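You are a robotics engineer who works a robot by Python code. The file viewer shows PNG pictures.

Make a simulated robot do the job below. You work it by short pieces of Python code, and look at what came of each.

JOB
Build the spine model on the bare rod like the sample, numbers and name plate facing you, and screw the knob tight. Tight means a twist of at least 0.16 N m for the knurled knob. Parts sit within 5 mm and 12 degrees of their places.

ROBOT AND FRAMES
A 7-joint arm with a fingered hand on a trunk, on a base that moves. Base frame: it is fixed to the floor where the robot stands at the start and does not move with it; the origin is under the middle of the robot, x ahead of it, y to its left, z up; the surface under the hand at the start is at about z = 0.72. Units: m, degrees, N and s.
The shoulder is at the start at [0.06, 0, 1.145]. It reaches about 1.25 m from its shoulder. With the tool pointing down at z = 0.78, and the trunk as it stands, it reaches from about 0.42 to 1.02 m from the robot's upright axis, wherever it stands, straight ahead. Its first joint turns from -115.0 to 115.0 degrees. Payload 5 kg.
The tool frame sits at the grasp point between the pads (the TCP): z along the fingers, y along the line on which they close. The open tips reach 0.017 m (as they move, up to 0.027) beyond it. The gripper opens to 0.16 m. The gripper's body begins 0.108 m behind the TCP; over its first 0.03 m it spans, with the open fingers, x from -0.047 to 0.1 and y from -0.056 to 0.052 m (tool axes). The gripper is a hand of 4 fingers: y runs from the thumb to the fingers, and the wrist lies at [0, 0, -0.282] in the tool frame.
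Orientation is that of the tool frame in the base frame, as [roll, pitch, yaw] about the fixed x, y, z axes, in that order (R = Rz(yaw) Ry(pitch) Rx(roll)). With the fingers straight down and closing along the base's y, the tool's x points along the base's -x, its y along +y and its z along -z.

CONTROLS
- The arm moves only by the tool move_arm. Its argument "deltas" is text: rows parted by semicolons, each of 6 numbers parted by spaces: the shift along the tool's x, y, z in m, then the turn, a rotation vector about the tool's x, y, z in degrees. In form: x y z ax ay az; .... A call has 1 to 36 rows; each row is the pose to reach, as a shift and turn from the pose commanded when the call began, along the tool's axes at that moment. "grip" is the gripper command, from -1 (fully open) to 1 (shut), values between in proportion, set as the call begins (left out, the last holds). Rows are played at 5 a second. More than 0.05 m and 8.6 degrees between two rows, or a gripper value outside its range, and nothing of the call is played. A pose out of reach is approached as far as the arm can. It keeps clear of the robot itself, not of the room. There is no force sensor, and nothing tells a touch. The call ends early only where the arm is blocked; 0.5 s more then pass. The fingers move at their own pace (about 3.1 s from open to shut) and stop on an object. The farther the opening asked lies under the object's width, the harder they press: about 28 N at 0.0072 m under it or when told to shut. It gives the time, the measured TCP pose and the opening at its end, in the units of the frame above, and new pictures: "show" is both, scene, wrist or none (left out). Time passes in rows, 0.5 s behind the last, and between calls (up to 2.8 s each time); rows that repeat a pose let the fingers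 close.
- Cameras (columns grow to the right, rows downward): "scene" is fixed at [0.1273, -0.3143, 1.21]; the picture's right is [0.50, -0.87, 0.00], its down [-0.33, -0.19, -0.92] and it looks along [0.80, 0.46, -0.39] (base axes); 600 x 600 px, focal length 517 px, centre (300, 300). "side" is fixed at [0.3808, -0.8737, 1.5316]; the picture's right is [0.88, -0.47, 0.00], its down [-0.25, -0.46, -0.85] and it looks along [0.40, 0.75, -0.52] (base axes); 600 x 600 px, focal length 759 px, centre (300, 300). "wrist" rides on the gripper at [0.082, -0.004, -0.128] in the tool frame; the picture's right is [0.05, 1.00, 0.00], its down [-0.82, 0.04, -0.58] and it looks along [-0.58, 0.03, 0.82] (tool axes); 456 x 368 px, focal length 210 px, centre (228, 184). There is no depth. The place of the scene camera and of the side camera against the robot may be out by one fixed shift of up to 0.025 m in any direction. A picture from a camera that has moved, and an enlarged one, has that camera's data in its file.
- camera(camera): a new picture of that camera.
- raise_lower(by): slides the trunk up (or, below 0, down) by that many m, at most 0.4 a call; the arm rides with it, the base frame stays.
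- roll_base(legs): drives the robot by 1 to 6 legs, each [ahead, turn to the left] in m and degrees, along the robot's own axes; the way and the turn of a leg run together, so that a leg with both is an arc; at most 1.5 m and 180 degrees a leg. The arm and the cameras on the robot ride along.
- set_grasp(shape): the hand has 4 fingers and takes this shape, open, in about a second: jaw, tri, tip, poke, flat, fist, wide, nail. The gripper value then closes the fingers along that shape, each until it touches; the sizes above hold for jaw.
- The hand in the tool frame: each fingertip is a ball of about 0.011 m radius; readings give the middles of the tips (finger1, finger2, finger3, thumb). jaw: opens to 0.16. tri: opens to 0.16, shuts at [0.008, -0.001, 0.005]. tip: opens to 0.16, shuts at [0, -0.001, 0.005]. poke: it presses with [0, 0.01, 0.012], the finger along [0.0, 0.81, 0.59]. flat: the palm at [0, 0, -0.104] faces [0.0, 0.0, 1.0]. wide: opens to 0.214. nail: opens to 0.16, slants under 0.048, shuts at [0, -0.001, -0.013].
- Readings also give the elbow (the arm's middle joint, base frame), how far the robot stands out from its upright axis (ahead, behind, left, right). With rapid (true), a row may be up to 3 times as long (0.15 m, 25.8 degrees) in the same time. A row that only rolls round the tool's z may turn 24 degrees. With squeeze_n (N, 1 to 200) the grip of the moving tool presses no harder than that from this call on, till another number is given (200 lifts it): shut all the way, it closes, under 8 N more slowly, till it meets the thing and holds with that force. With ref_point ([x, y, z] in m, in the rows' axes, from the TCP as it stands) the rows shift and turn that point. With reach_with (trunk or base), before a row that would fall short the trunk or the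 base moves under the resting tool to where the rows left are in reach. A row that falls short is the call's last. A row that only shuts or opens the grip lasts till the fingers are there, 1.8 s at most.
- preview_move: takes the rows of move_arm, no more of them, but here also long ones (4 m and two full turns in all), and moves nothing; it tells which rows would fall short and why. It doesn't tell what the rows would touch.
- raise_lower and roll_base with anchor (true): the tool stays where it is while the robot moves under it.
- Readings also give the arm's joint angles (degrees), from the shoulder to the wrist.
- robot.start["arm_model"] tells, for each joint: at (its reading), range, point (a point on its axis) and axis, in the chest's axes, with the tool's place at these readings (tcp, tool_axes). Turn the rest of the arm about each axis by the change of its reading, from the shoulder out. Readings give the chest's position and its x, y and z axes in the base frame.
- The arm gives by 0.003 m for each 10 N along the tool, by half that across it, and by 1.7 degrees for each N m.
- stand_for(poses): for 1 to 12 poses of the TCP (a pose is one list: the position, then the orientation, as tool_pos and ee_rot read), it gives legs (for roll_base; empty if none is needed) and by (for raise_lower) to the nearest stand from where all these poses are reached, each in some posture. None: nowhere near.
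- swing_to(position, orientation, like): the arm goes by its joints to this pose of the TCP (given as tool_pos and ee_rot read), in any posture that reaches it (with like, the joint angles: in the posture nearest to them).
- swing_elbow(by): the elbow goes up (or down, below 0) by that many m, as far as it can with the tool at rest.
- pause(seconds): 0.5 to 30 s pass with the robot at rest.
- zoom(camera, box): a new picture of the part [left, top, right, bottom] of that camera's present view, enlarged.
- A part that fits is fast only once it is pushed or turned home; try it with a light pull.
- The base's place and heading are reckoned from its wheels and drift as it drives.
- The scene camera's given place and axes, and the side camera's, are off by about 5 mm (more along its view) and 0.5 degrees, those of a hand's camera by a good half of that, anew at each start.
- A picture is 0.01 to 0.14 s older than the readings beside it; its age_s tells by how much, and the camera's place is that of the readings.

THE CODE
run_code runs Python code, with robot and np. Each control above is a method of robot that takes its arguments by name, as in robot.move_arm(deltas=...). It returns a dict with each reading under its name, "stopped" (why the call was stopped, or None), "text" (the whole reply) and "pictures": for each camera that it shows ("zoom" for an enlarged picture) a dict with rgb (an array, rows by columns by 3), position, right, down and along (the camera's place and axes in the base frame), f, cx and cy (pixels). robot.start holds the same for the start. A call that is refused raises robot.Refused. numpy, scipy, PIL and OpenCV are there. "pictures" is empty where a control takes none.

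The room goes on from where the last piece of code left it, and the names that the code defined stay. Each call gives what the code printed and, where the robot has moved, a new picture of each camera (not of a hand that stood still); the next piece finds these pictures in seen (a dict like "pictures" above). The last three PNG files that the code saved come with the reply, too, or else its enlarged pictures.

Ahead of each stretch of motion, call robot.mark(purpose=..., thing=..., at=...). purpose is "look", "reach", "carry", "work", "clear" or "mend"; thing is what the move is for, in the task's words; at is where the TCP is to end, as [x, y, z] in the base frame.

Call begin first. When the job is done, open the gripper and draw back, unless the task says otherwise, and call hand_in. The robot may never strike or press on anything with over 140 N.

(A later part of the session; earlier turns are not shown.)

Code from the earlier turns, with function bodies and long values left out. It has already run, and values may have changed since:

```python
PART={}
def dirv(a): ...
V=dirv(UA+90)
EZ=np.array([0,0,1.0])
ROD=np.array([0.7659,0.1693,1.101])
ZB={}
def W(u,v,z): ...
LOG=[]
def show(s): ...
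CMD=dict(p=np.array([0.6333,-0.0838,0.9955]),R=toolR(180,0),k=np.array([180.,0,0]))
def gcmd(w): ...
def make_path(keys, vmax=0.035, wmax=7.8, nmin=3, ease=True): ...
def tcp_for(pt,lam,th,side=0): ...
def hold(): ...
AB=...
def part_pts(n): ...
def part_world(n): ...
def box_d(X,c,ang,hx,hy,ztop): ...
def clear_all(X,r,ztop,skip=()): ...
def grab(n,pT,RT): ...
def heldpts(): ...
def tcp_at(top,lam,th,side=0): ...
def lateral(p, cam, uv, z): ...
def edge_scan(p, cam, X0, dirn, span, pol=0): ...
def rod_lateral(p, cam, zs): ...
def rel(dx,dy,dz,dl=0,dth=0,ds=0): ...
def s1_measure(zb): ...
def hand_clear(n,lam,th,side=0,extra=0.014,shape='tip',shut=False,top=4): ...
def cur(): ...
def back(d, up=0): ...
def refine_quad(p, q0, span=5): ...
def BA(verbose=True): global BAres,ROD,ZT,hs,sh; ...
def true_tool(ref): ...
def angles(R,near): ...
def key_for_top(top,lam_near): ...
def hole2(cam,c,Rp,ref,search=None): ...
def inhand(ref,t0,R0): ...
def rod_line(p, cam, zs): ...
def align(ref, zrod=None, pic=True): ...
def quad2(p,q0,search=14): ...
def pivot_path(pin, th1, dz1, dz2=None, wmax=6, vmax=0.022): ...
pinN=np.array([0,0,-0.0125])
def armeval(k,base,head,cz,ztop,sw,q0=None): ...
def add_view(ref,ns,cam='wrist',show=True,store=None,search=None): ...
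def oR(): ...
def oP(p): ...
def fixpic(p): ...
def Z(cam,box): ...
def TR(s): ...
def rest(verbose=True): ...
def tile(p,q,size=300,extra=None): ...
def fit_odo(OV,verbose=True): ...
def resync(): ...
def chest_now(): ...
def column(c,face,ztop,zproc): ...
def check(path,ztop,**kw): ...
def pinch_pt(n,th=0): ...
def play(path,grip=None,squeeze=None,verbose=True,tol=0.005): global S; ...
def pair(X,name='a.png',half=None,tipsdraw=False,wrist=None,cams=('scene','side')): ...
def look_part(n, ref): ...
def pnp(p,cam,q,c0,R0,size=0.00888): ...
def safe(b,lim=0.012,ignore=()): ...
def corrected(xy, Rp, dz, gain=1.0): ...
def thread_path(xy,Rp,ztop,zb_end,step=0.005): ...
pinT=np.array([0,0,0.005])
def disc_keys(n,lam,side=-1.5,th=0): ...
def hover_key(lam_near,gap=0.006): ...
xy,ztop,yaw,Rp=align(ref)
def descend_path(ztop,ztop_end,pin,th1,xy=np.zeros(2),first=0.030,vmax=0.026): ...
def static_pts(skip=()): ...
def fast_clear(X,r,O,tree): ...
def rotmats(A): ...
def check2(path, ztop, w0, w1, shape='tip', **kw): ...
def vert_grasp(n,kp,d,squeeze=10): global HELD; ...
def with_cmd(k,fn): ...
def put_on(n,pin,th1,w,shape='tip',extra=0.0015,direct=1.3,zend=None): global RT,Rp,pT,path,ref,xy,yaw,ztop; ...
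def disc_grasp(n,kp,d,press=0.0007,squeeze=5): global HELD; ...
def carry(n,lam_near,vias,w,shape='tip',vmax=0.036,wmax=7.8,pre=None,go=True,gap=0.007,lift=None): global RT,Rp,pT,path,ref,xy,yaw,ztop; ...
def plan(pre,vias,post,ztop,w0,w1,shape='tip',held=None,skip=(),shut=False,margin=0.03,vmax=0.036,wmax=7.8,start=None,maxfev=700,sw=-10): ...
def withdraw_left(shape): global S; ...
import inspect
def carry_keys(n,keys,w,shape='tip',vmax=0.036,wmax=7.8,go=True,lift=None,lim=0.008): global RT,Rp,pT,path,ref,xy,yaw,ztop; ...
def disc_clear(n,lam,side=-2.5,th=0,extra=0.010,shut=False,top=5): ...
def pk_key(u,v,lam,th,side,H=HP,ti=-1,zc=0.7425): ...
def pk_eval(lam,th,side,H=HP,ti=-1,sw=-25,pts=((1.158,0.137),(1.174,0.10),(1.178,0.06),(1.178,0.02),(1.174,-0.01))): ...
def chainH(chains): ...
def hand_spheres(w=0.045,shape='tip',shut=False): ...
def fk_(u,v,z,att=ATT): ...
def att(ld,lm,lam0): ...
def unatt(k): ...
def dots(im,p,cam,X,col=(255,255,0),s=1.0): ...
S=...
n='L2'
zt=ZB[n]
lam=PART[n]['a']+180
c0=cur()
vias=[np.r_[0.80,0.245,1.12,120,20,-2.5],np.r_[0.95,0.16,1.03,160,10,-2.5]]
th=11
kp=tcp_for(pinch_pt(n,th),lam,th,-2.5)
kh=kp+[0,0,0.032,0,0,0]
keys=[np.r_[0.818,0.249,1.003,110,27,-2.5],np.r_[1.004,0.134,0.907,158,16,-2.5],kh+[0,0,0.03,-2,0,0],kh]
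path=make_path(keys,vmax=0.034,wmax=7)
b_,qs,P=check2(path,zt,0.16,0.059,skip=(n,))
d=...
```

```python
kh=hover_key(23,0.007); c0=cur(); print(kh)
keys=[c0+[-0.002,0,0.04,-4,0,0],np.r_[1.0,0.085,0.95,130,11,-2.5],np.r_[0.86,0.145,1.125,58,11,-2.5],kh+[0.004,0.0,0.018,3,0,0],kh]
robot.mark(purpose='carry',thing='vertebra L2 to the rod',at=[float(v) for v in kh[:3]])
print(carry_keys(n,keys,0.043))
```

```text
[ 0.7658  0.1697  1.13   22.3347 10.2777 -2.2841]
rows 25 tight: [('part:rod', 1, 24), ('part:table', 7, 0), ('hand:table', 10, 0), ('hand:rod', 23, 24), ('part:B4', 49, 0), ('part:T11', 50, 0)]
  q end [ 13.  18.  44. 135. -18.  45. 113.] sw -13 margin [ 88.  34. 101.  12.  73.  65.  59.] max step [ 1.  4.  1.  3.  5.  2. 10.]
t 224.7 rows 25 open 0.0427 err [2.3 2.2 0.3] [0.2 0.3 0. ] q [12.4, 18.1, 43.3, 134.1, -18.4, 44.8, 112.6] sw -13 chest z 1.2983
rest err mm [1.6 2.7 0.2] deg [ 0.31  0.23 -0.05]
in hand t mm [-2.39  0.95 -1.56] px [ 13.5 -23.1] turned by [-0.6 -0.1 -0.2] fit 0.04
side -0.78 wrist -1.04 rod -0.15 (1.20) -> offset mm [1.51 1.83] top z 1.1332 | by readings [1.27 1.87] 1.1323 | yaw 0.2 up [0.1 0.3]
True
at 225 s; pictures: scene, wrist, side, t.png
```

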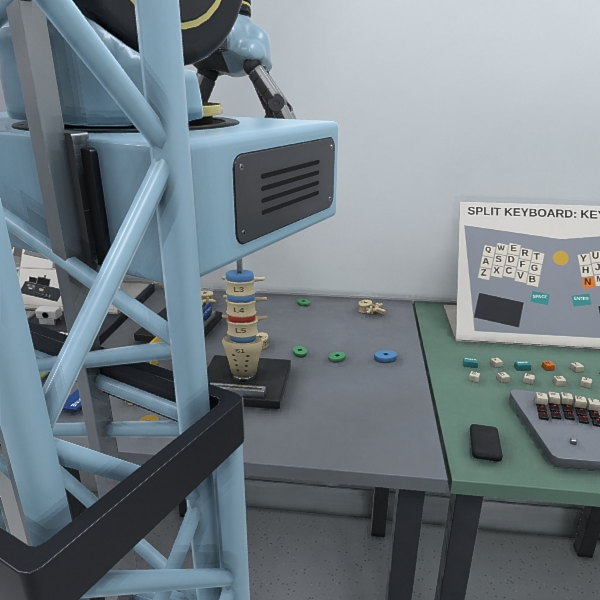

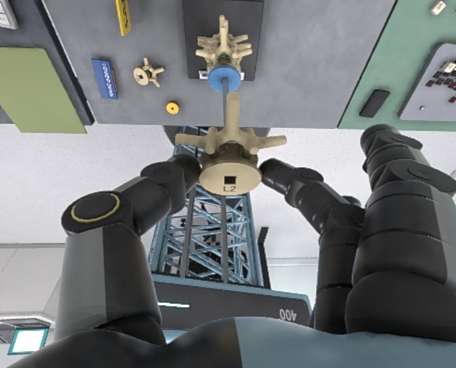

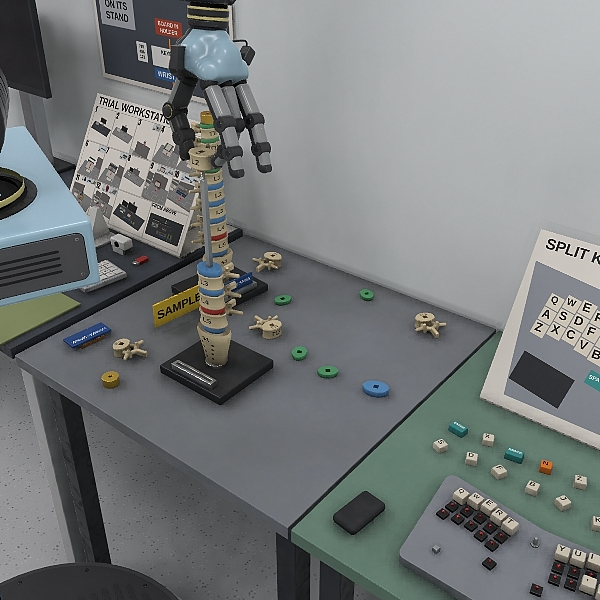

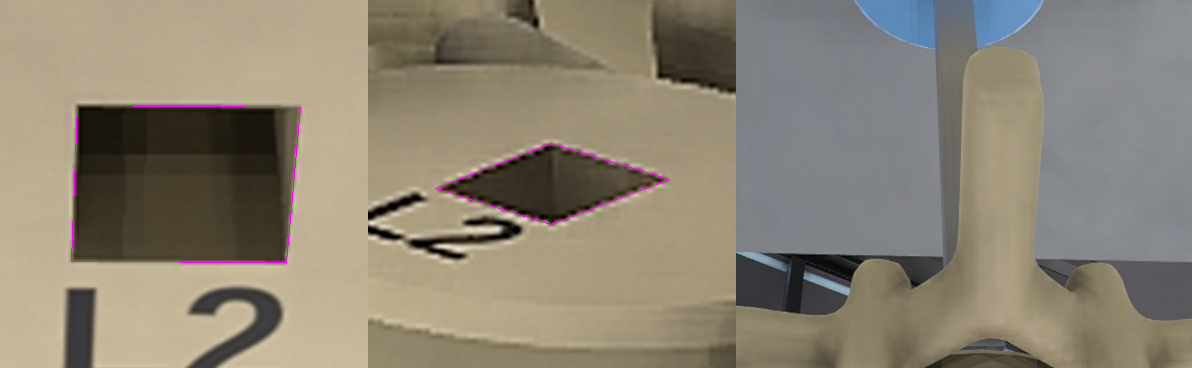

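```python
robot.mark(purpose='carry',thing='vertebra L2 down the rod',at=[float(ROD[0]),float(ROD[1]),float(ZB[n]+0.02)])
print(put_on(n,pinT,33,0.043))
pT,RT,ref=rest(); print(S['opening'],S['fingertips'])
pair(np.r_[ROD[:2],ZB[n]+0.005],half=0.6,name='b.png',cams=('side',),wrist=[150,100,310,229])
```

```text
t 226.4 rows 4 open 0.0427 err [-0.1  0.2 -1.3] [-0.1  0.1 -0.2] q [11.5, 19.3, 42.0, 135.1, -19.9, 42.7, 114.1] sw -13 chest z 1.2983
rest err mm [0.5 1.  0.2] deg [ 0.2   0.15 -0.12]
in hand t mm [-2.37  0.95 -1.57] px [ 13.4 -23.1] turned by [-0.6 -0.1 -0.2] fit 0.05
side 0.17 wrist 0.82 rod -0.10 (1.78) -> offset mm [-0.7  -1.42] top z 1.1192 | by readings [-1.36 -1.65] 1.1190 | yaw -0.1 up [-0.1  0.1]
rows 17 tight: [('hand:rod', 13, 15), ('hand:sample', 122, 16), ('arm:rod', 135, 16), ('hand:stack', 136, 16), ('arm:sample', 179, 16), ('hand:stand', 195, 16), ('hand:sign', 210, 16)]
  q end [  0.  49.  31. 121. -27.  54. 119.] sw -23 limit margin [100.  37. 105.  11. 137.  55.  53.] min|j6| 39.0 max step [1. 4. 1. 3. 1. 5. 1.]
t 230.1 rows 17 open 0.0379 err [-0.4  0.3  0.5] [ 0.3  0.1 -0.4] q [0.7, 49.8, 31.1, 120.3, -27.5, 53.5, 119.4] sw -24 chest z 1.3012
True
rest err mm [-1.1  0.5 -0.5] deg [ 0.39  0.27 -0.38]
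0.0379 [[0.0294, 0.0968, 0.0038], [0.0004, 0.0282, 0.006], [-0.0299, 0.0979, 0.0038], [0.0001, -0.0317, 0.0043]]
at 230 s; pictures: scene, wrist, side, t.png, b.png
```

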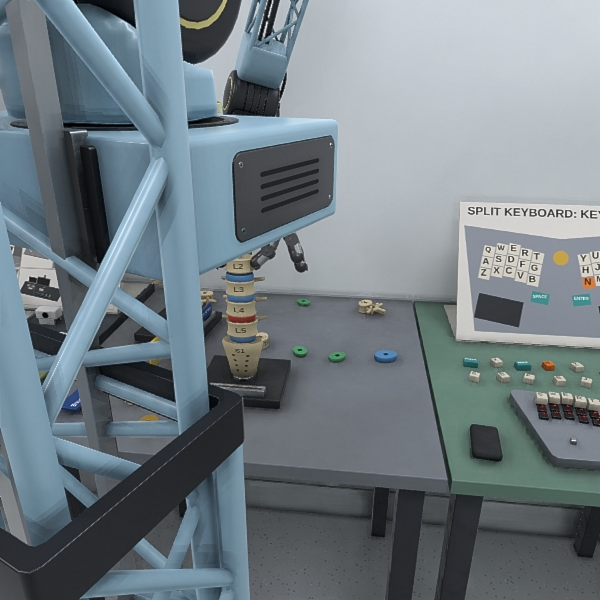

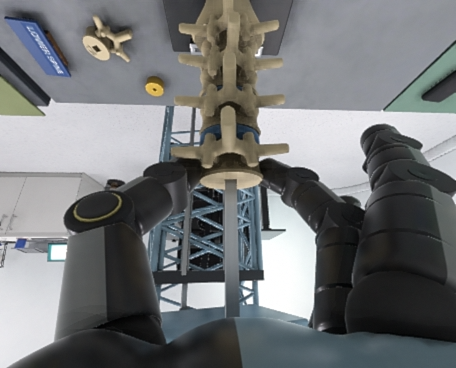

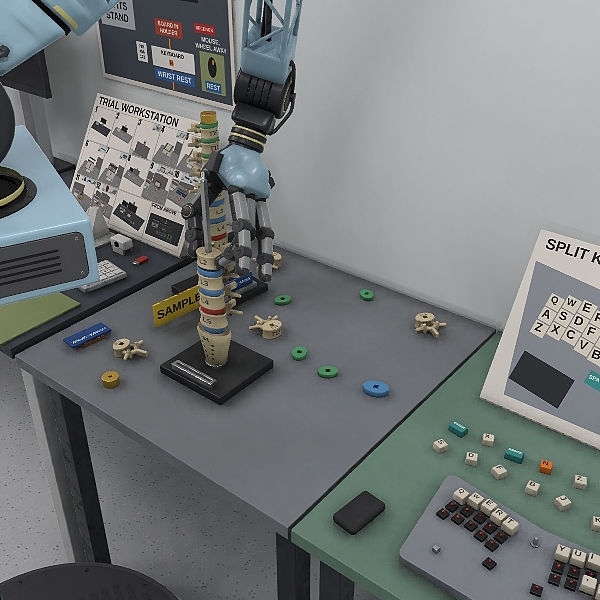

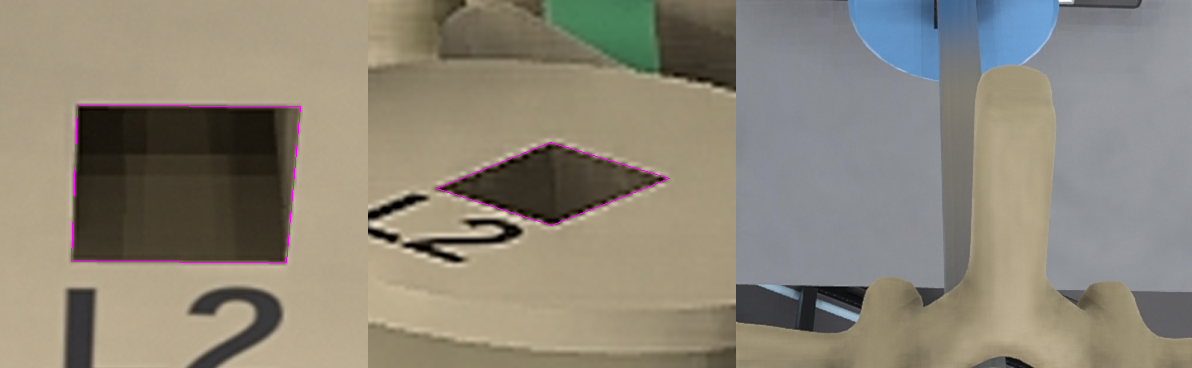

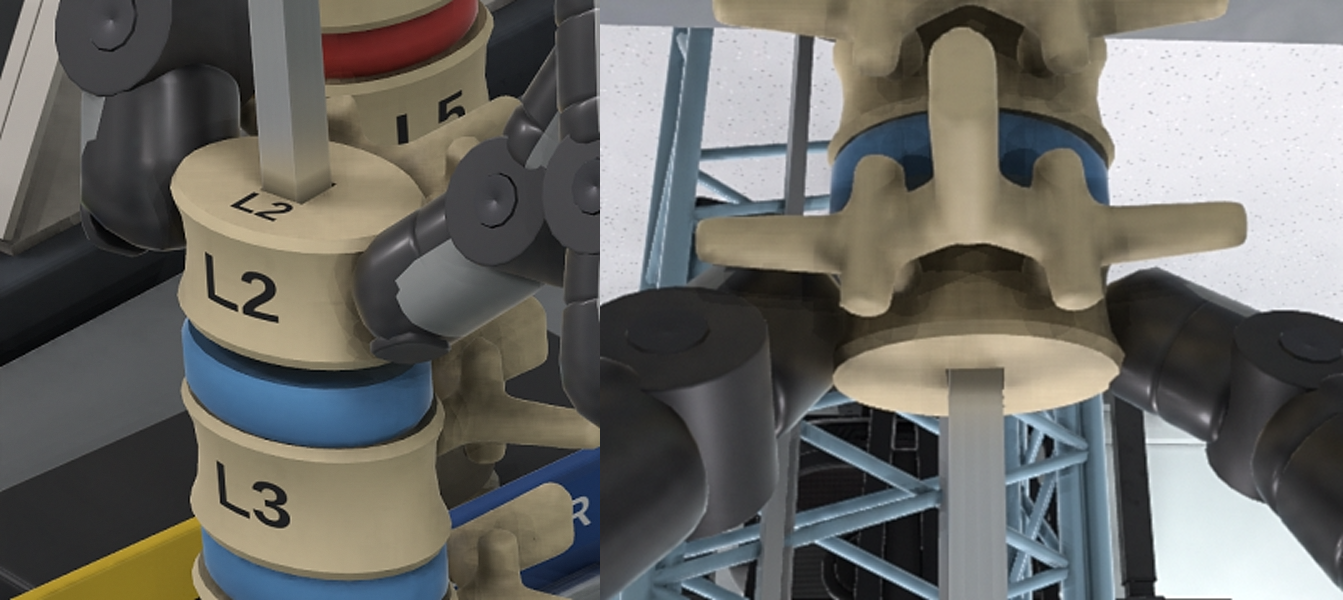

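```python
def reach_disc(n,lam,vias,pre,go=True,useplan=True,side=-2.5,lim=0.012,ignore=()):
    global kp,kh,path,pT,RT,ref,d
    w=2*AB[n][1]+0.010; kp,kh=disc_keys(n,lam,side); kh=kh+[0,0,0.004,0,0,0]; post=[kh+[0,0,0.03,0,0,0],kh]
    path=plan(pre,vias,post,ZB[n],0.16,w,shape='nail',skip=(n,)) if useplan else make_path(pre+vias+post,0.036,7.8)
    b_,qs,P=check2(path,ZB[n],0.16,w,shape='nail',skip=(n,))
    if not (safe({k:v for k,v in b_.items() if v[1]>0 or k=='joint'},lim,ignore) and go): return False
    play(path,grip=gcmd(w),squeeze=5); pT,RT,ref=rest(); d=look_part(n,ref); return True
robot.mark(purpose='clear',thing='vertebra L2',at=[float(v) for v in CMD['p']+dirv(23)*0.045+[0,0,0.04]])
S=robot.set_grasp(shape='nail'); LOG.append(S)
n='B4'; zt=ZB[n]; lam=PART[n]['a']+90; print(disc_clear(n,lam),disc_clear(n,lam,shut=True))
c0=cur(); pre=[np.r_[c0[:3]+dirv(23)*0.045+[0,0,0.035],c0[3:]+[0,-2,0]]]
vias=[np.r_[0.92,0.12,0.93,70,15,-2.5]]
reach_disc(n,lam,vias,pre,go=False); print(path.round(3))
```

```text
[('table', -1), ('T11', 53), ('G2', 63), ('G1', 112), ('stack', 125)] [('table', -8), ('G2', 59), ('T11', 73), ('G1', 106), ('stack', 125)]
vias [[0.965, 0.12, 0.929, 70.694, 15.886]] cost 34.1
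rows 21 tight: [('hand:rod', 18, 0), ('hand:table', 25, 20), ('hand:stack', 29, 5), ('hand:T11', 60, 20), ('hand:G2', 70, 20), ('hand:sample', 111, 2)]
  q end [ 25.  69.  26. 110. -85.  22.  27.] sw -27 margin [ 85.  66. 114.  27.  79.  56.  53.] max step [ 3.  4.  1.  3.  5.  4. 11.]
[[  0.775   0.175   0.968  22.151  32.646  -2.079]
 [  0.794   0.184   0.986  22.151  31.809  -2.079]
 [  0.826   0.186   0.992  23.124  29.851  -2.092]
 [  0.86    0.179   0.986  28.507  27.492  -2.158]
 [  0.888   0.17    0.977  35.684  25.229  -2.24 ]
 [  0.911   0.16    0.968  42.94   23.205  -2.316]
 [  0.931   0.15    0.959  50.224  21.282  -2.385]
 [  0.947   0.14    0.949  57.517  19.396  -2.444]
 [  0.959   0.129   0.939  64.806  17.494  -2.486]
 [  0.966   0.117   0.927  72.07   15.498  -2.5  ]
 [  0.969   0.104   0.916  79.334  13.502  -2.5  ]
 [  0.972   0.089   0.905  86.613  11.561  -2.5  ]
 [  0.974   0.073   0.893  93.901   9.653  -2.5  ]
 [  0.977   0.057   0.881 101.196   7.771  -2.5  ]
 [  0.978   0.041   0.868 108.495   5.907  -2.5  ]
 [  0.98    0.024   0.853 115.798   4.059  -2.5  ]
 [  0.982   0.006   0.833 123.105   2.225  -2.5  ]
 [  0.983  -0.01    0.804 129.859   0.543  -2.5  ]
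 [  0.984  -0.015   0.775 132.055   0.     -2.5  ]
 [  0.984  -0.015   0.755 132.055   0.     -2.5  ]
 [  0.984  -0.015   0.745 132.055   0.     -2.5  ]]
at 231 s; pictures: scene, wrist, side
```

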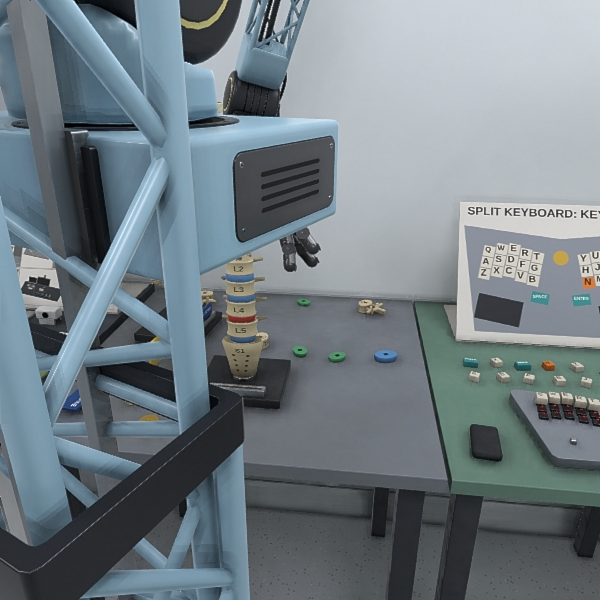

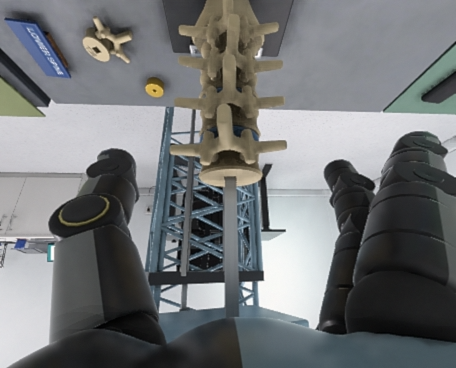

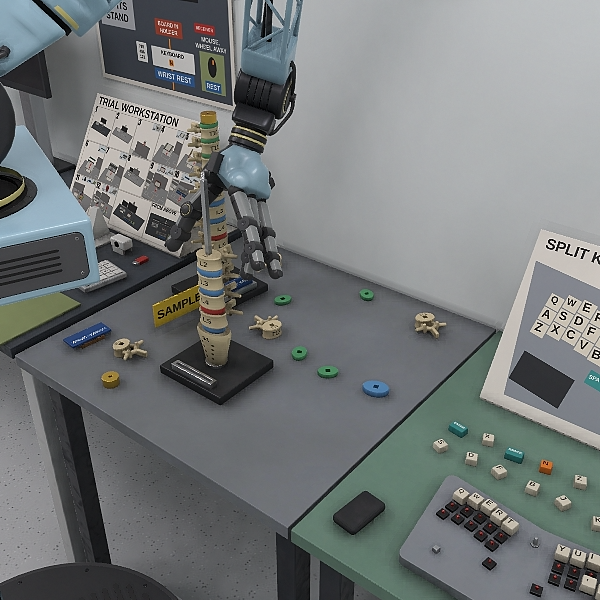

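```python
robot.mark(purpose='reach',thing='blue disc',at=[float(v) for v in kp[:3]])
play(path,grip=gcmd(0.044),squeeze=5); pT,RT,ref=rest(); d=look_part(n,ref)
if np.linalg.norm(d)<0.005 and abs(S['opening']-0.044)<0.004:
    ref=disc_grasp(n,kp,d); print(S['opening'])
```

```text
t 235.9 rows 21 open 0.0426 err [ 0.7 -0.9  0.7] [ 0.  -0.   0.2] q [25.5, 69.0, 26.1, 109.7, -85.0, 22.3, 26.6] sw -27 chest z 1.3024
rest err mm [0.4 1.1 0.8] deg [-0.1   0.06  0.14]
look B4 shift mm [-0.6  2.6 -0. ] yaw diff -0.1 pnp z -1.9 fit 0.11
t 237.3 rows 5 open 0.0432 err [-0.4 -2.3  2.7] [-0.3  0.3 -0.1] q [24.1, 71.4, 25.0, 107.9, -87.2, 21.9, 28.9] sw -27 chest z 1.2979
t 238.8 rows 1 open 0.0299 err [-0.3 -2.1  2.5] [-0.3  0.3 -0.1] q [24.1, 71.5, 24.9, 107.9, -87.4, 21.7, 29.0] sw -27 chest z 1.298
rest err mm [-1.7 -0.8  2.4] deg [-0.42  0.21  0.06]
[[0.0304, 0.1147, -0.0074], [0.0002, 0.0245, -0.0123], [-0.0295, 0.1159, -0.007], [-0.0001, -0.0299, -0.0146]]
expected [  0.    0.1 -13. ]
in hand t mm [ -1.87  -0.78 -11.73] px [ 0.2 23.2] turned by [-1.   0.3  0.3] fit 0.09
0.0299
at 239 s; pictures: scene, wrist, side, 568_zoom.png, 572_zoom.png
```

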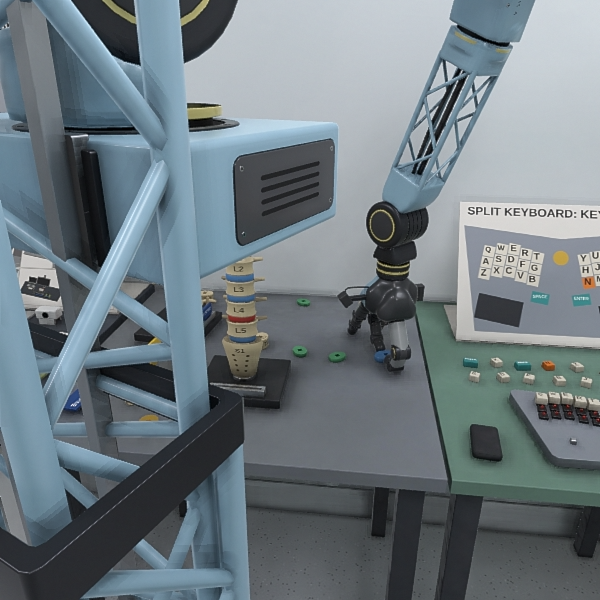

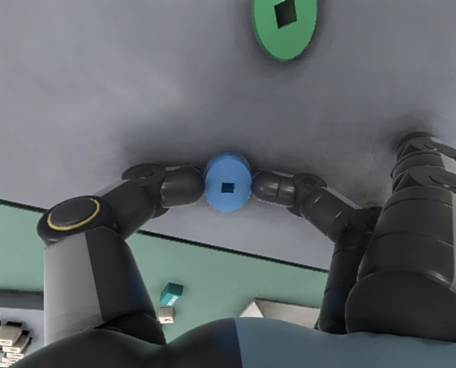

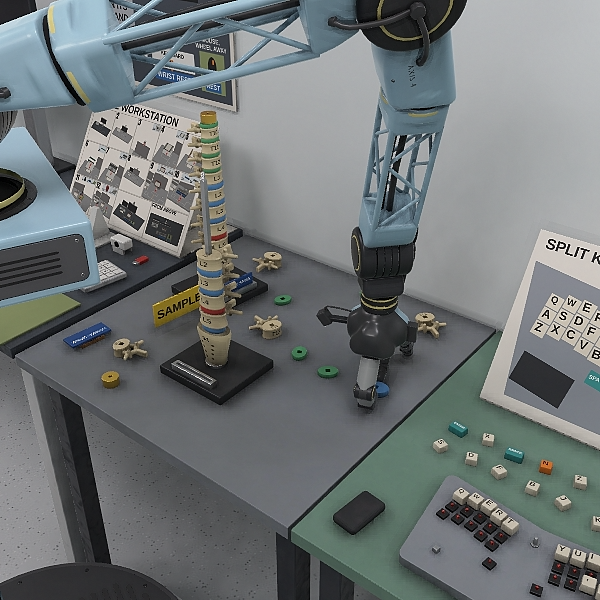

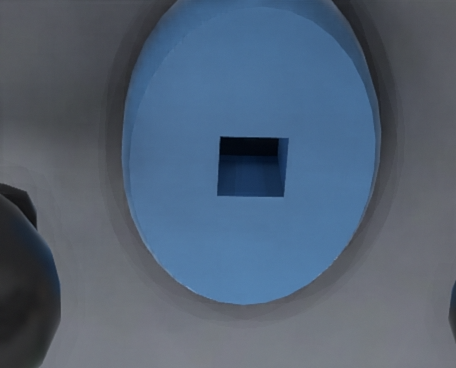

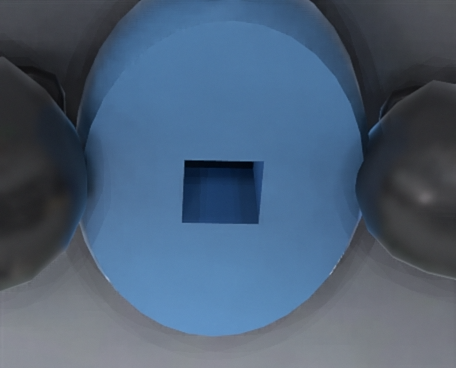

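```python
_put_on=put_on
def put_on(n,pin,th1,w,**kw):
    global xy
    e=(0.5*(pT+TR(S)[0])-CMD['p'])[:2]      # lag of the arm, which mostly goes as it moves on
    print('lag',(e*1000).round(1)); xy=xy-0.55*e
    return _put_on(n,pin,th1,w,**kw)
kh=hover_key(113,0.007); c0=cur(); print(kh)
keys=[c0+[-0.002,0,0.045,-1,0,0],np.r_[0.93,0.035,0.96,124,0,-2.5],np.r_[0.825,0.122,1.11,116,0,-2.5],kh+[0.003,-0.002,0.018,0,0,0],kh]
robot.mark(purpose='carry',thing='blue disc to the rod',at=[float(v) for v in kh[:3]])
ok=carry_keys(n,keys,0.03,shape='nail',vmax=0.03,wmax=7,lift=[0.003,0.009]); print(ok)
```

```text
[  0.7651   0.1705   1.1079 113.3244   0.3542  -1.4874]
rows 23 tight: [('hand:table', -7, 0), ('part:table', -1, 0), ('part:rod', 1, 22), ('hand:rod', 15, 22), ('part:G2', 53, 0), ('hand:G2', 60, 0)]
  q end [ 32.  22.  64. 142. -39.  33.  41.] sw -20 margin [ 72.  38.  79.   5.  76.  80. 131.] max step [3. 3. 3. 2. 4. 1. 3.]
t 243.9 rows 23 open 0.0273 err [-1.3 -1.3  0.3] [0.1 0.2 0. ] q [31.2, 21.7, 63.3, 142.6, -39.3, 32.0, 41.3] sw -20 chest z 1.3016
rest err mm [-0.1 -0.5  0.4] deg [0.13 0.21 0.03]
in hand t mm [ -2.07   0.01 -10.26] px [ 6.9 17.3] turned by [ 0.2 -0.4  0. ] fit 0.10
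side -0.74 wrist 0.46 rod 0.97 (5.83) -> offset mm [ 0.24 -1.48] top z 1.1187 | by readings [ 1.01 -0.86] 1.1186 | yaw 0.0 up [0.3 0.3]
True
at 244 s; pictures: scene, wrist, side, t.png
```

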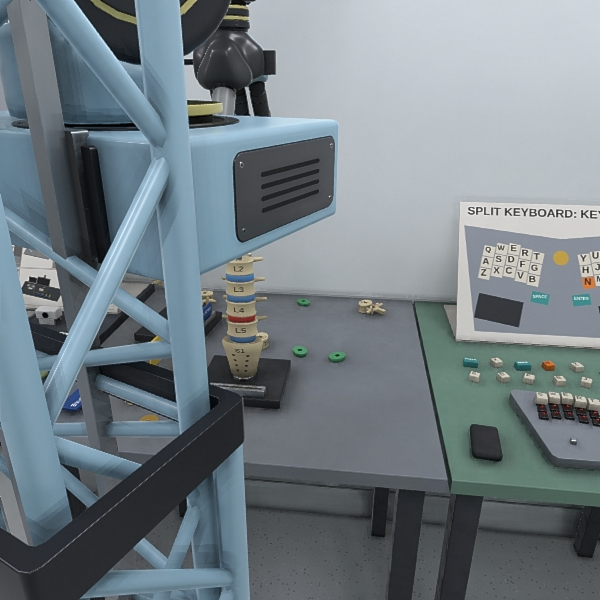

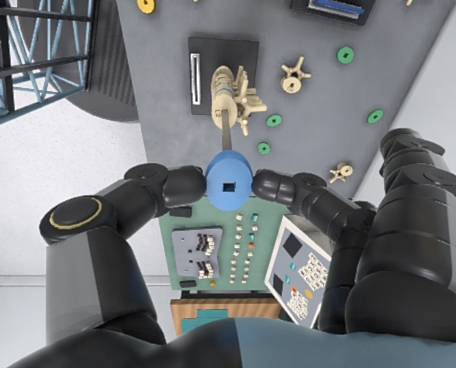

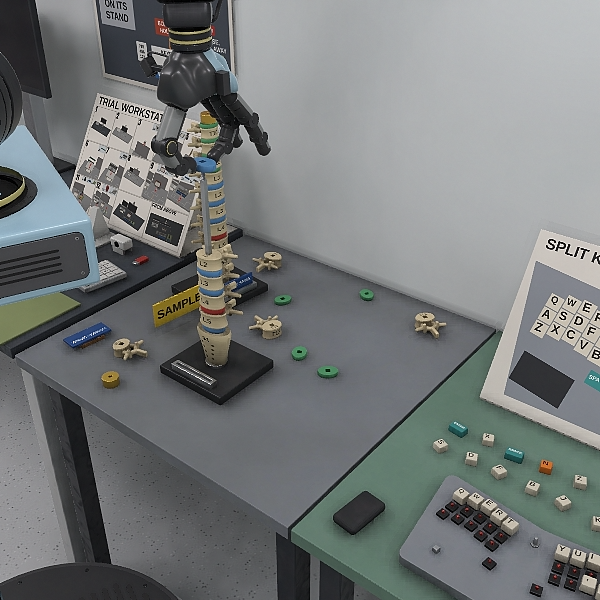

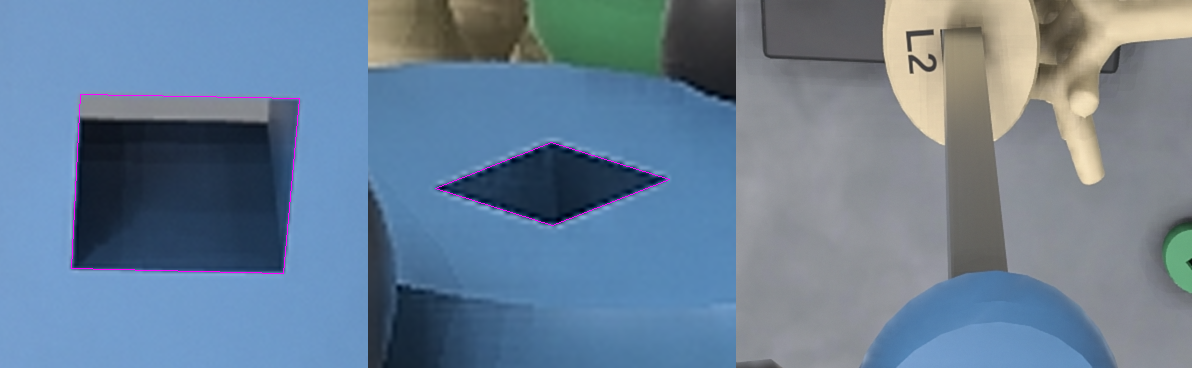

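```python
robot.mark(purpose='carry',thing='blue disc down the rod',at=[float(ROD[0]),float(ROD[1]),float(ZB[n]+0.005)])
print(put_on(n,pinN,34.5,0.03,shape='nail',extra=0.005))
pT,RT,ref=rest(); print(S['opening'],S['fingertips'])
pair(np.r_[ROD[:2],ZB[n]+0.005],half=0.6,name='b.png',cams=('side',),wrist=[150,100,310,229])
```

```text
lag [-0.7 -0.9]
rows 21 tight: [('hand:rod', 9, 4), ('arm:rod', 140, 20), ('hand:sample', 144, 4), ('hand:stack', 159, 20), ('arm:sample', 191, 20), ('hand:T12', 201, 20), ('hand:sbase', 201, 20)]
  q end [-20.  45.  30. 138. -78.  55.  97.] sw -21 limit margin [81. 40. 84.  3. 86. 59. 75.] min|j6| 27.0 max step [7. 3. 4. 1. 5. 6. 8.]
t 248.5 rows 21 open 0.0264 err [ 1.2 -1.1 -1.2] [ 0.  -0.  -0.2] q [-19.0, 45.1, 30.6, 137.8, -78.7, 55.4, 97.8] sw -22 chest z 1.3017
True
rest err mm [-0.2 -0.4  0.1] deg [ 0.01  0.06 -0.12]
0.0264 [[0.03, 0.0999, 0.0006], [-0.0005, 0.0229, -0.0123], [-0.0294, 0.1013, 0.0013], [0.0, -0.0276, -0.0139]]
at 249 s; pictures: scene, wrist, side, b.png
```

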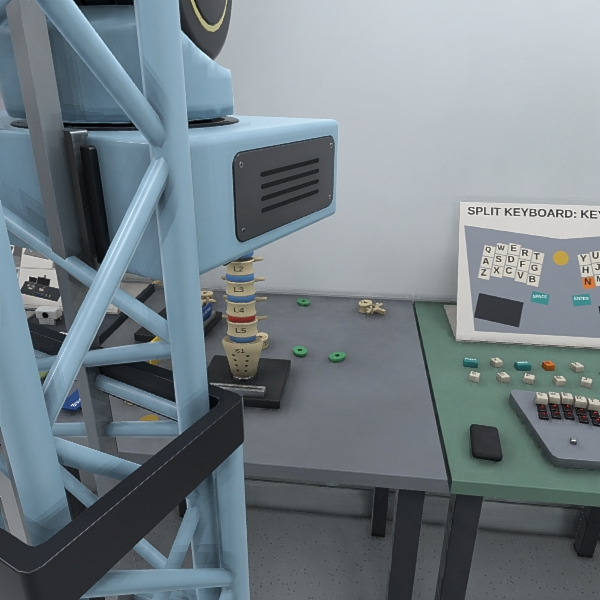

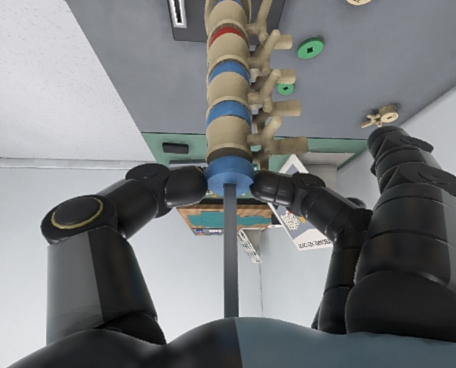

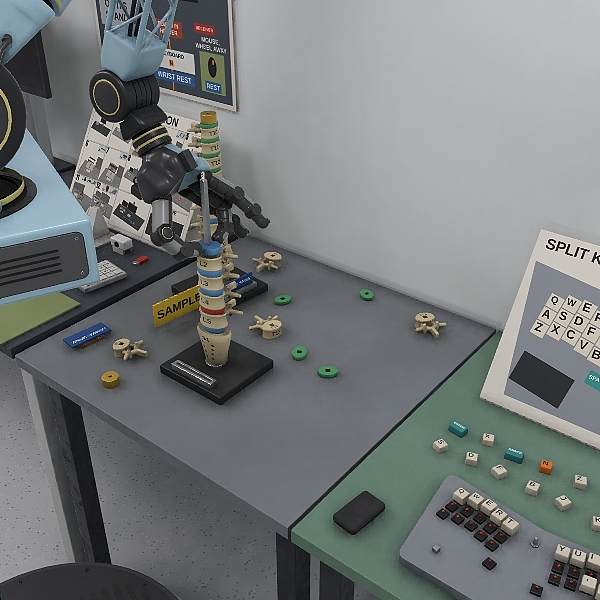

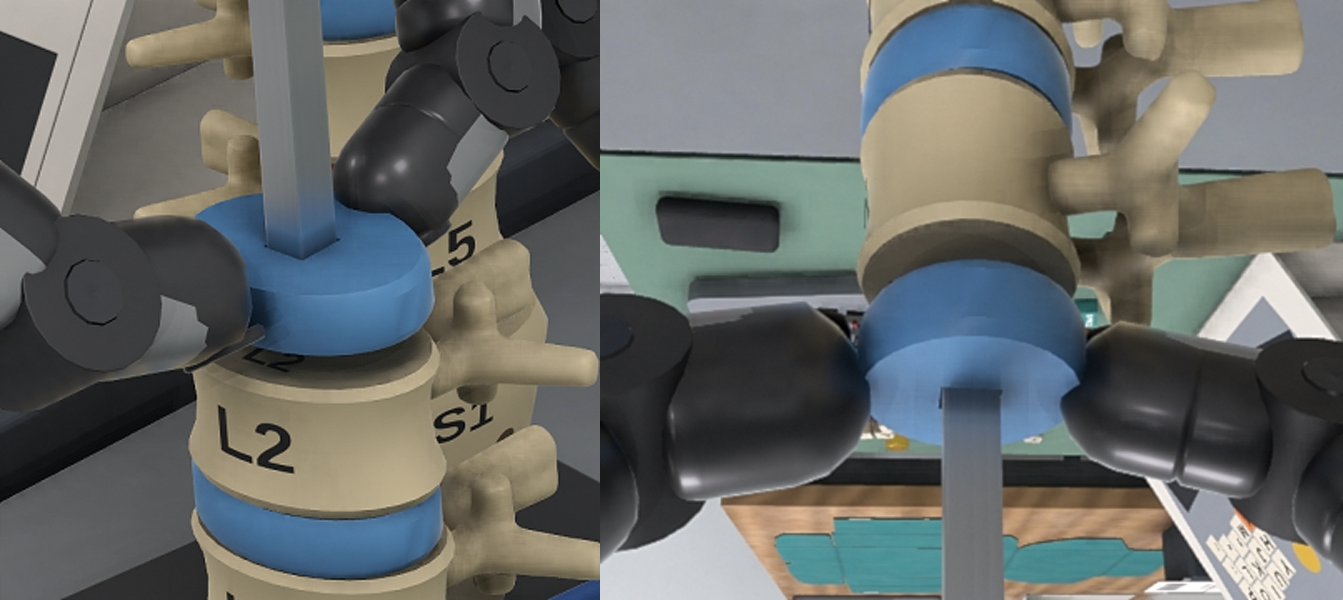

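```python
robot.mark(purpose='clear',thing='blue disc',at=[float(v) for v in CMD['p']+dirv(113)*0.05+[0,0,0.045]])
play(hold(),grip=gcmd(0.046))
withdraw_left('tip')
n='L1'; zt=ZB[n]; lam=PART[n]['a']+180; ch,hd=chest_now()
for th,side in ((1,-3),(3,-3),(5,-3),(3,-4.5)):
    k=tcp_for(pinch_pt(n,th),lam,th,side); out=[]
    for sw in (-30,-45,-60,-75):
        r=armeval(k,ch[:2],hd,ch[2],zt,sw,q0=np.array([0,85,50,85,-80,45,-30])); out.append(None if r is None else (sw,round(r[0]*1000),round(r[1])))
    print(th,side,hand_clear(n,lam,th,side,extra=0.012),out)
th=3; kp=tcp_for(pinch_pt(n,th),lam,th,-3.5); kh=kp+[0,0,0.032,0,0,0]; c0=cur(); print(c0,kh)
keys=[np.r_[0.818,0.249,1.03,110,27,-2.5],np.r_[W(1.0,-0.13,0.98),150,14,-4],np.r_[W(1.115,-0.09,0.88),190,5,-6],kh+[0,-0.0,0.03,-2,0,0],kh]
path=make_path(keys,vmax=0.034,wmax=7)
b_,qs,P=check2(path,zt,0.16,0.056,skip=(n,)); print(qs[::2].round(0))
```

```text
t 250.0 rows 1 open 0.047 err [ 1.1 -0.6  0. ] [ 0.3 -0.1 -0.1] q [-19.0, 45.0, 30.6, 137.9, -78.8, 55.4, 97.9] sw -22 chest z 1.3017
t 251.5 rows 5 open 0.047 err [ 0.2  1.5 -1.8] [0.1 0.1 0.2] q [-18.0, 39.2, 37.6, 137.1, -69.0, 55.3, 91.5] sw -23 chest z 1.3003
1 -3 [('wall', 12), ('ltable', 15), ('table', 22), ('sample', 25)] [(-30, 35, 72), (-45, 44, 71), (-60, 48, 62), (-75, 50, 53)]
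3 -3 [('ltable', 16), ('wall', 17), ('table', 22), ('sample', 23)] [(-30, 32, 71), (-45, 38, 71), (-60, 43, 64), (-75, 45, 54)]
5 -3 [('ltable', 16), ('sample', 19), ('table', 21), ('wall', 22)] [(-30, 26, 69), (-45, 33, 69), (-60, 38, 65), (-75, 41, 55)]
3 -4.5 [('wall', 17), ('ltable', 18), ('table', 20), ('sample', 24)] [(-30, 36, 71), (-45, 43, 71), (-60, 48, 65), (-75, 50, 55)]
[  0.7476   0.211    1.0119 113.3188  30.5     -1.8729] [  1.0285   0.4782   0.7729 205.1904   3.      -3.5   ]
rows 23 tight: [('hand:wall', 17, 20), ('hand:sample', 21, 20), ('hand:rod', 30, 3), ('hand:table', 33, 22), ('hand:stack', 38, 5), ('hand:ltable', 39, 22)]
  q end [ -8.  83.  48.  78. -72.  47. -37.] sw -51 margin [94. 57. 97. 10. 85. 59. 80.] max step [ 3.  4.  2.  5.  3.  3. 11.]
[[-18.  39.  38. 137. -69.  55.  92.]
 [-16.  39.  38. 132. -65.  56.  86.]
 [-12.  40.  39. 126. -65.  55.  78.]
 [ -9.  41.  39. 124. -68.  52.  72.]
 [ -5.  42.  39. 123. -75.  46.  60.]
 [ -2.  44.  39. 122. -77.  43.  53.]
 [  2.  47.  40. 118. -79.  38.  36.]
 [  6.  53.  43. 112. -77.  37.  16.]
 [  7.  57.  44. 108. -75.  37.   5.]
 [  8.  66.  48.  99. -72.  40. -16.]
 [  4.  73.  50.  91. -70.  44. -29.]
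 [ -3.  76.  50.  86. -70.  47. -32.]
 [ -7.  81.  49.  80. -71.  48. -35.]
 [ -8.  83.  48.  78. -72.  47. -37.]]
at 252 s; pictures: scene, wrist, side
```

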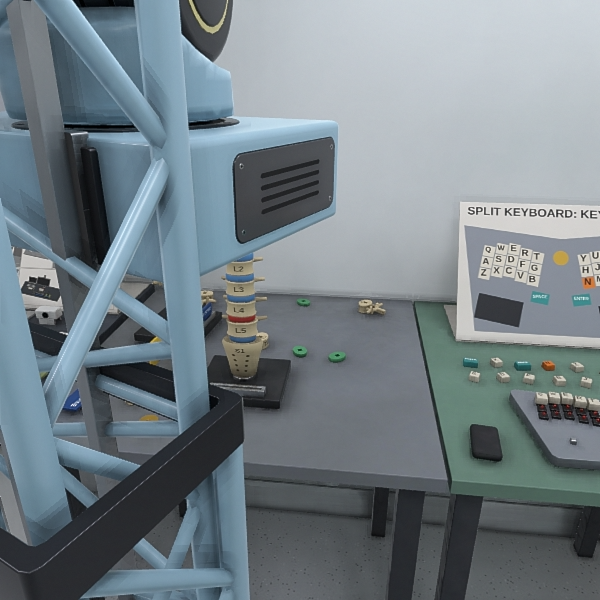

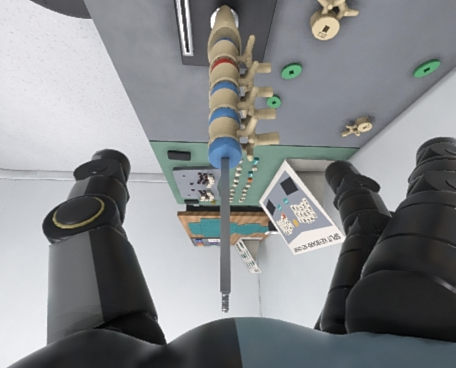

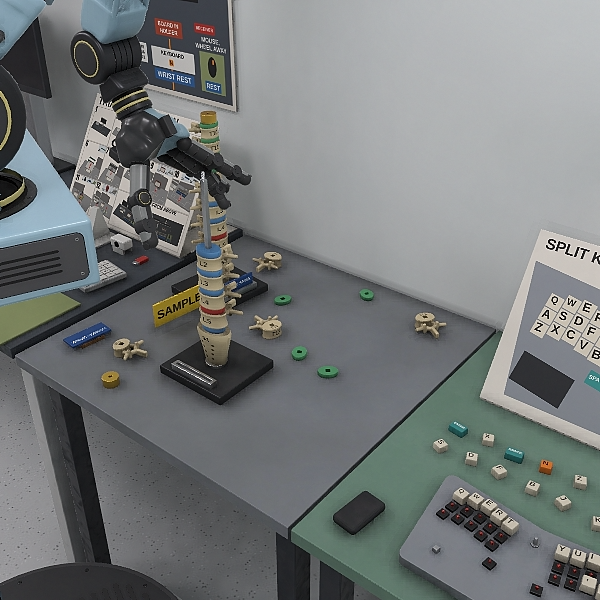

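```python
print({k:round(v[0]*1000) for k,v in b_.items() if k.startswith('arm') and v[0]<0.1})
if safe(b_,0.015):
    robot.mark(purpose='reach',thing='vertebra L1',at=[float(v) for v in kp[:3]])
    play(path,grip=gcmd(0.056),squeeze=10); pT,RT,ref=rest(); d=look_part(n,ref)
    b2,_,_=check(make_path([kp+np.r_[d,0,0,0]],vmax=0.014),zt,w=0.056,skip=(n,))
    if np.linalg.norm(d)<0.005 and safe(b2,0.012,ignore=('hand:table',)):
        ok,ref=vert_grasp(n,kp,d); print(ok,S['opening'])
```

```text
{'arm:wall': 64, 'arm:sample': 45}
t 257.5 rows 23 open 0.0566 err [ 0.5 -0.5 -0.8] [-0.  -0.  -0.3] q [-8.1, 83.1, 48.2, 78.7, -72.0, 46.7, -37.1] sw -51 chest z 1.3002
rest err mm [1.3 0.1 2. ] deg [-0.15 -0.09 -0.36]
look L1 shift mm [-0.9  1.3 -0. ] yaw diff -0.5 pnp z -1.3 fit 0.19
rows 5 tight: [('hand:table', 1, 4), ('hand:ltable', 15, 4), ('hand:wall', 17, 0), ('hand:sample', 22, 3), ('arm:sample', 41, 3), ('hand:sbase', 55, 4), ('arm:wall', 64, 0)]
  q end [ -9.  86.  47.  76. -73.  46. -38.] sw -51 limit margin [103.  69.  99.  68.  91.  68. 134.] min|j6| 46.0 max step [0. 1. 0. 1. 0. 0. 0.]
t 258.9 rows 5 open 0.0566 err [ 0.3 -0.2 -0.1] [-0.1  0.  -0.4] q [-8.9, 85.6, 47.7, 76.7, -73.2, 46.0, -37.0] sw -52 chest z 1.2967
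t 260.4 rows 1 open 0.041 err [ 0.2  0.  -0.4] [-0.1  0.  -0.4] q [-8.9, 85.6, 47.7, 76.7, -73.2, 45.9, -37.0] sw -52 chest z 1.2967
rest err mm [ 0.   0.  -0.1] deg [-0.13 -0.21 -0.26]
[[0.0302, 0.1144, -0.007], [0.0002, 0.0294, 0.0061], [-0.0306, 0.1134, -0.0038], [-0.0007, -0.0328, 0.0043]]
expected [-0.3 -0.1 -1.6]
in hand t mm [-0.6   0.49 -1.47] px [ 10.5 -36. ] turned by [-0.8 -0.5 -0.7] fit 0.03
True 0.041
at 260 s; pictures: scene, wrist, side, 591_zoom.png, 595_zoom.png
```

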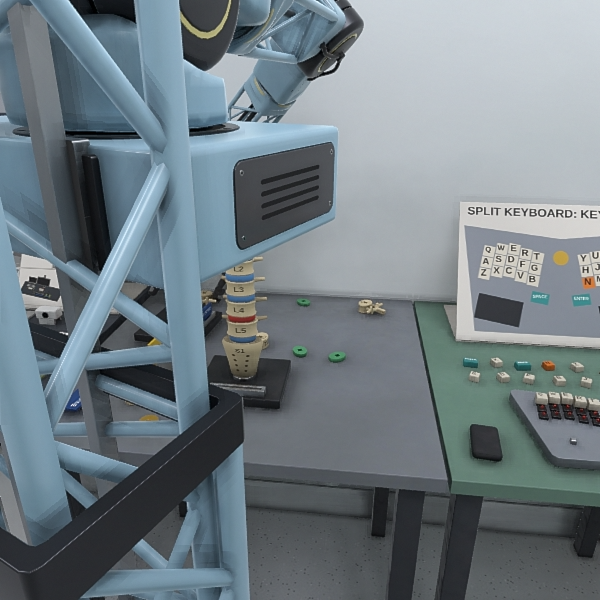

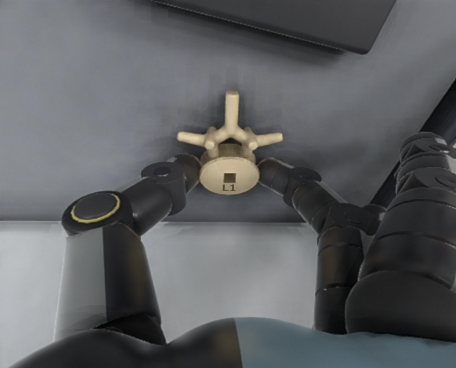

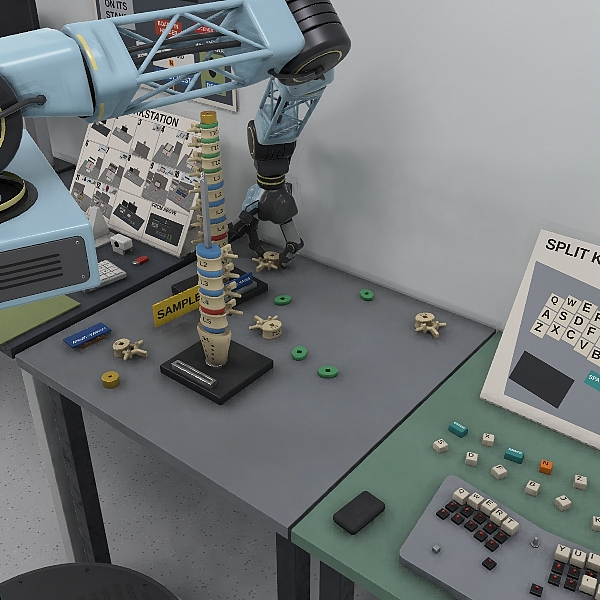

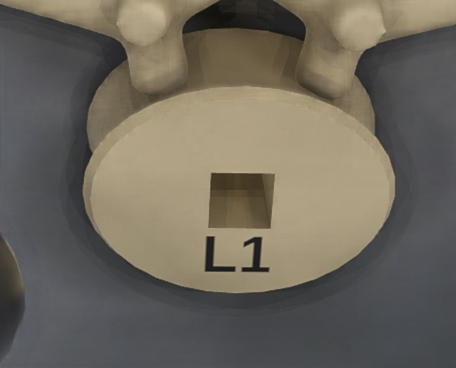

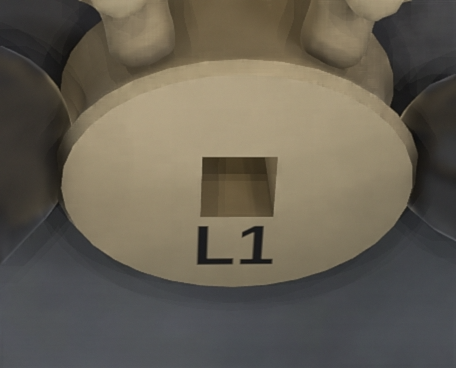

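```python
kh=hover_key(23,0.007); c0=cur(); print(kh)
keys=[c0+np.r_[-0.006*V+0.035*EZ,0,0,0],np.r_[W(1.125,-0.075,0.85),196,3,-3.5],np.r_[W(1.02,-0.155,0.99),135,3,-3.5],np.r_[W(0.86,-0.15,1.13),58,3,-3],kh+[0.004,0.001,0.018,3,0,0],kh]
robot.mark(purpose='carry',thing='vertebra L1 to the rod',at=[float(v) for v in kh[:3]])
print(carry_keys(n,keys,0.041,lim=0.014))
```

```text
[ 0.7652  0.169   1.1301 22.3934  2.4453 -2.6873]
rows 30 tight: [('part:rod', 1, 29), ('part:table', 6, 0), ('hand:table', 9, 0), ('hand:wall', 17, 0), ('hand:rod', 21, 29), ('hand:sample', 23, 0)]
  q end [ 10.  12.  40. 139. -17.  36. 112.] sw -8 margin [100.  28.  97.   8.  91.  67.  60.] max step [3. 4. 1. 4. 4. 1. 8.]
t 267.6 rows 30 open 0.0406 err [ 1.5 -1.2 -0.1] [0.2 0.1 0. ] q [10.4, 12.1, 40.2, 139.0, -17.4, 35.7, 111.3] sw -8 chest z 1.2972
rest err mm [ 1.2 -0.  -0. ] deg [0.2  0.24 0.06]
in hand t mm [-0.88  0.67 -1.17] px [ 11.8 -35.4] turned by [ 0.  -0.8 -0. ] fit 0.04
side -1.64 wrist 1.32 rod -0.07 (1.70) -> offset mm [ 1.47 -0.76] top z 1.1323 | by readings [ 1.2  -0.83] 1.1313 | yaw 0.1 up [1.  0.1]
True
at 268 s; pictures: scene, wrist, side, t.png
```

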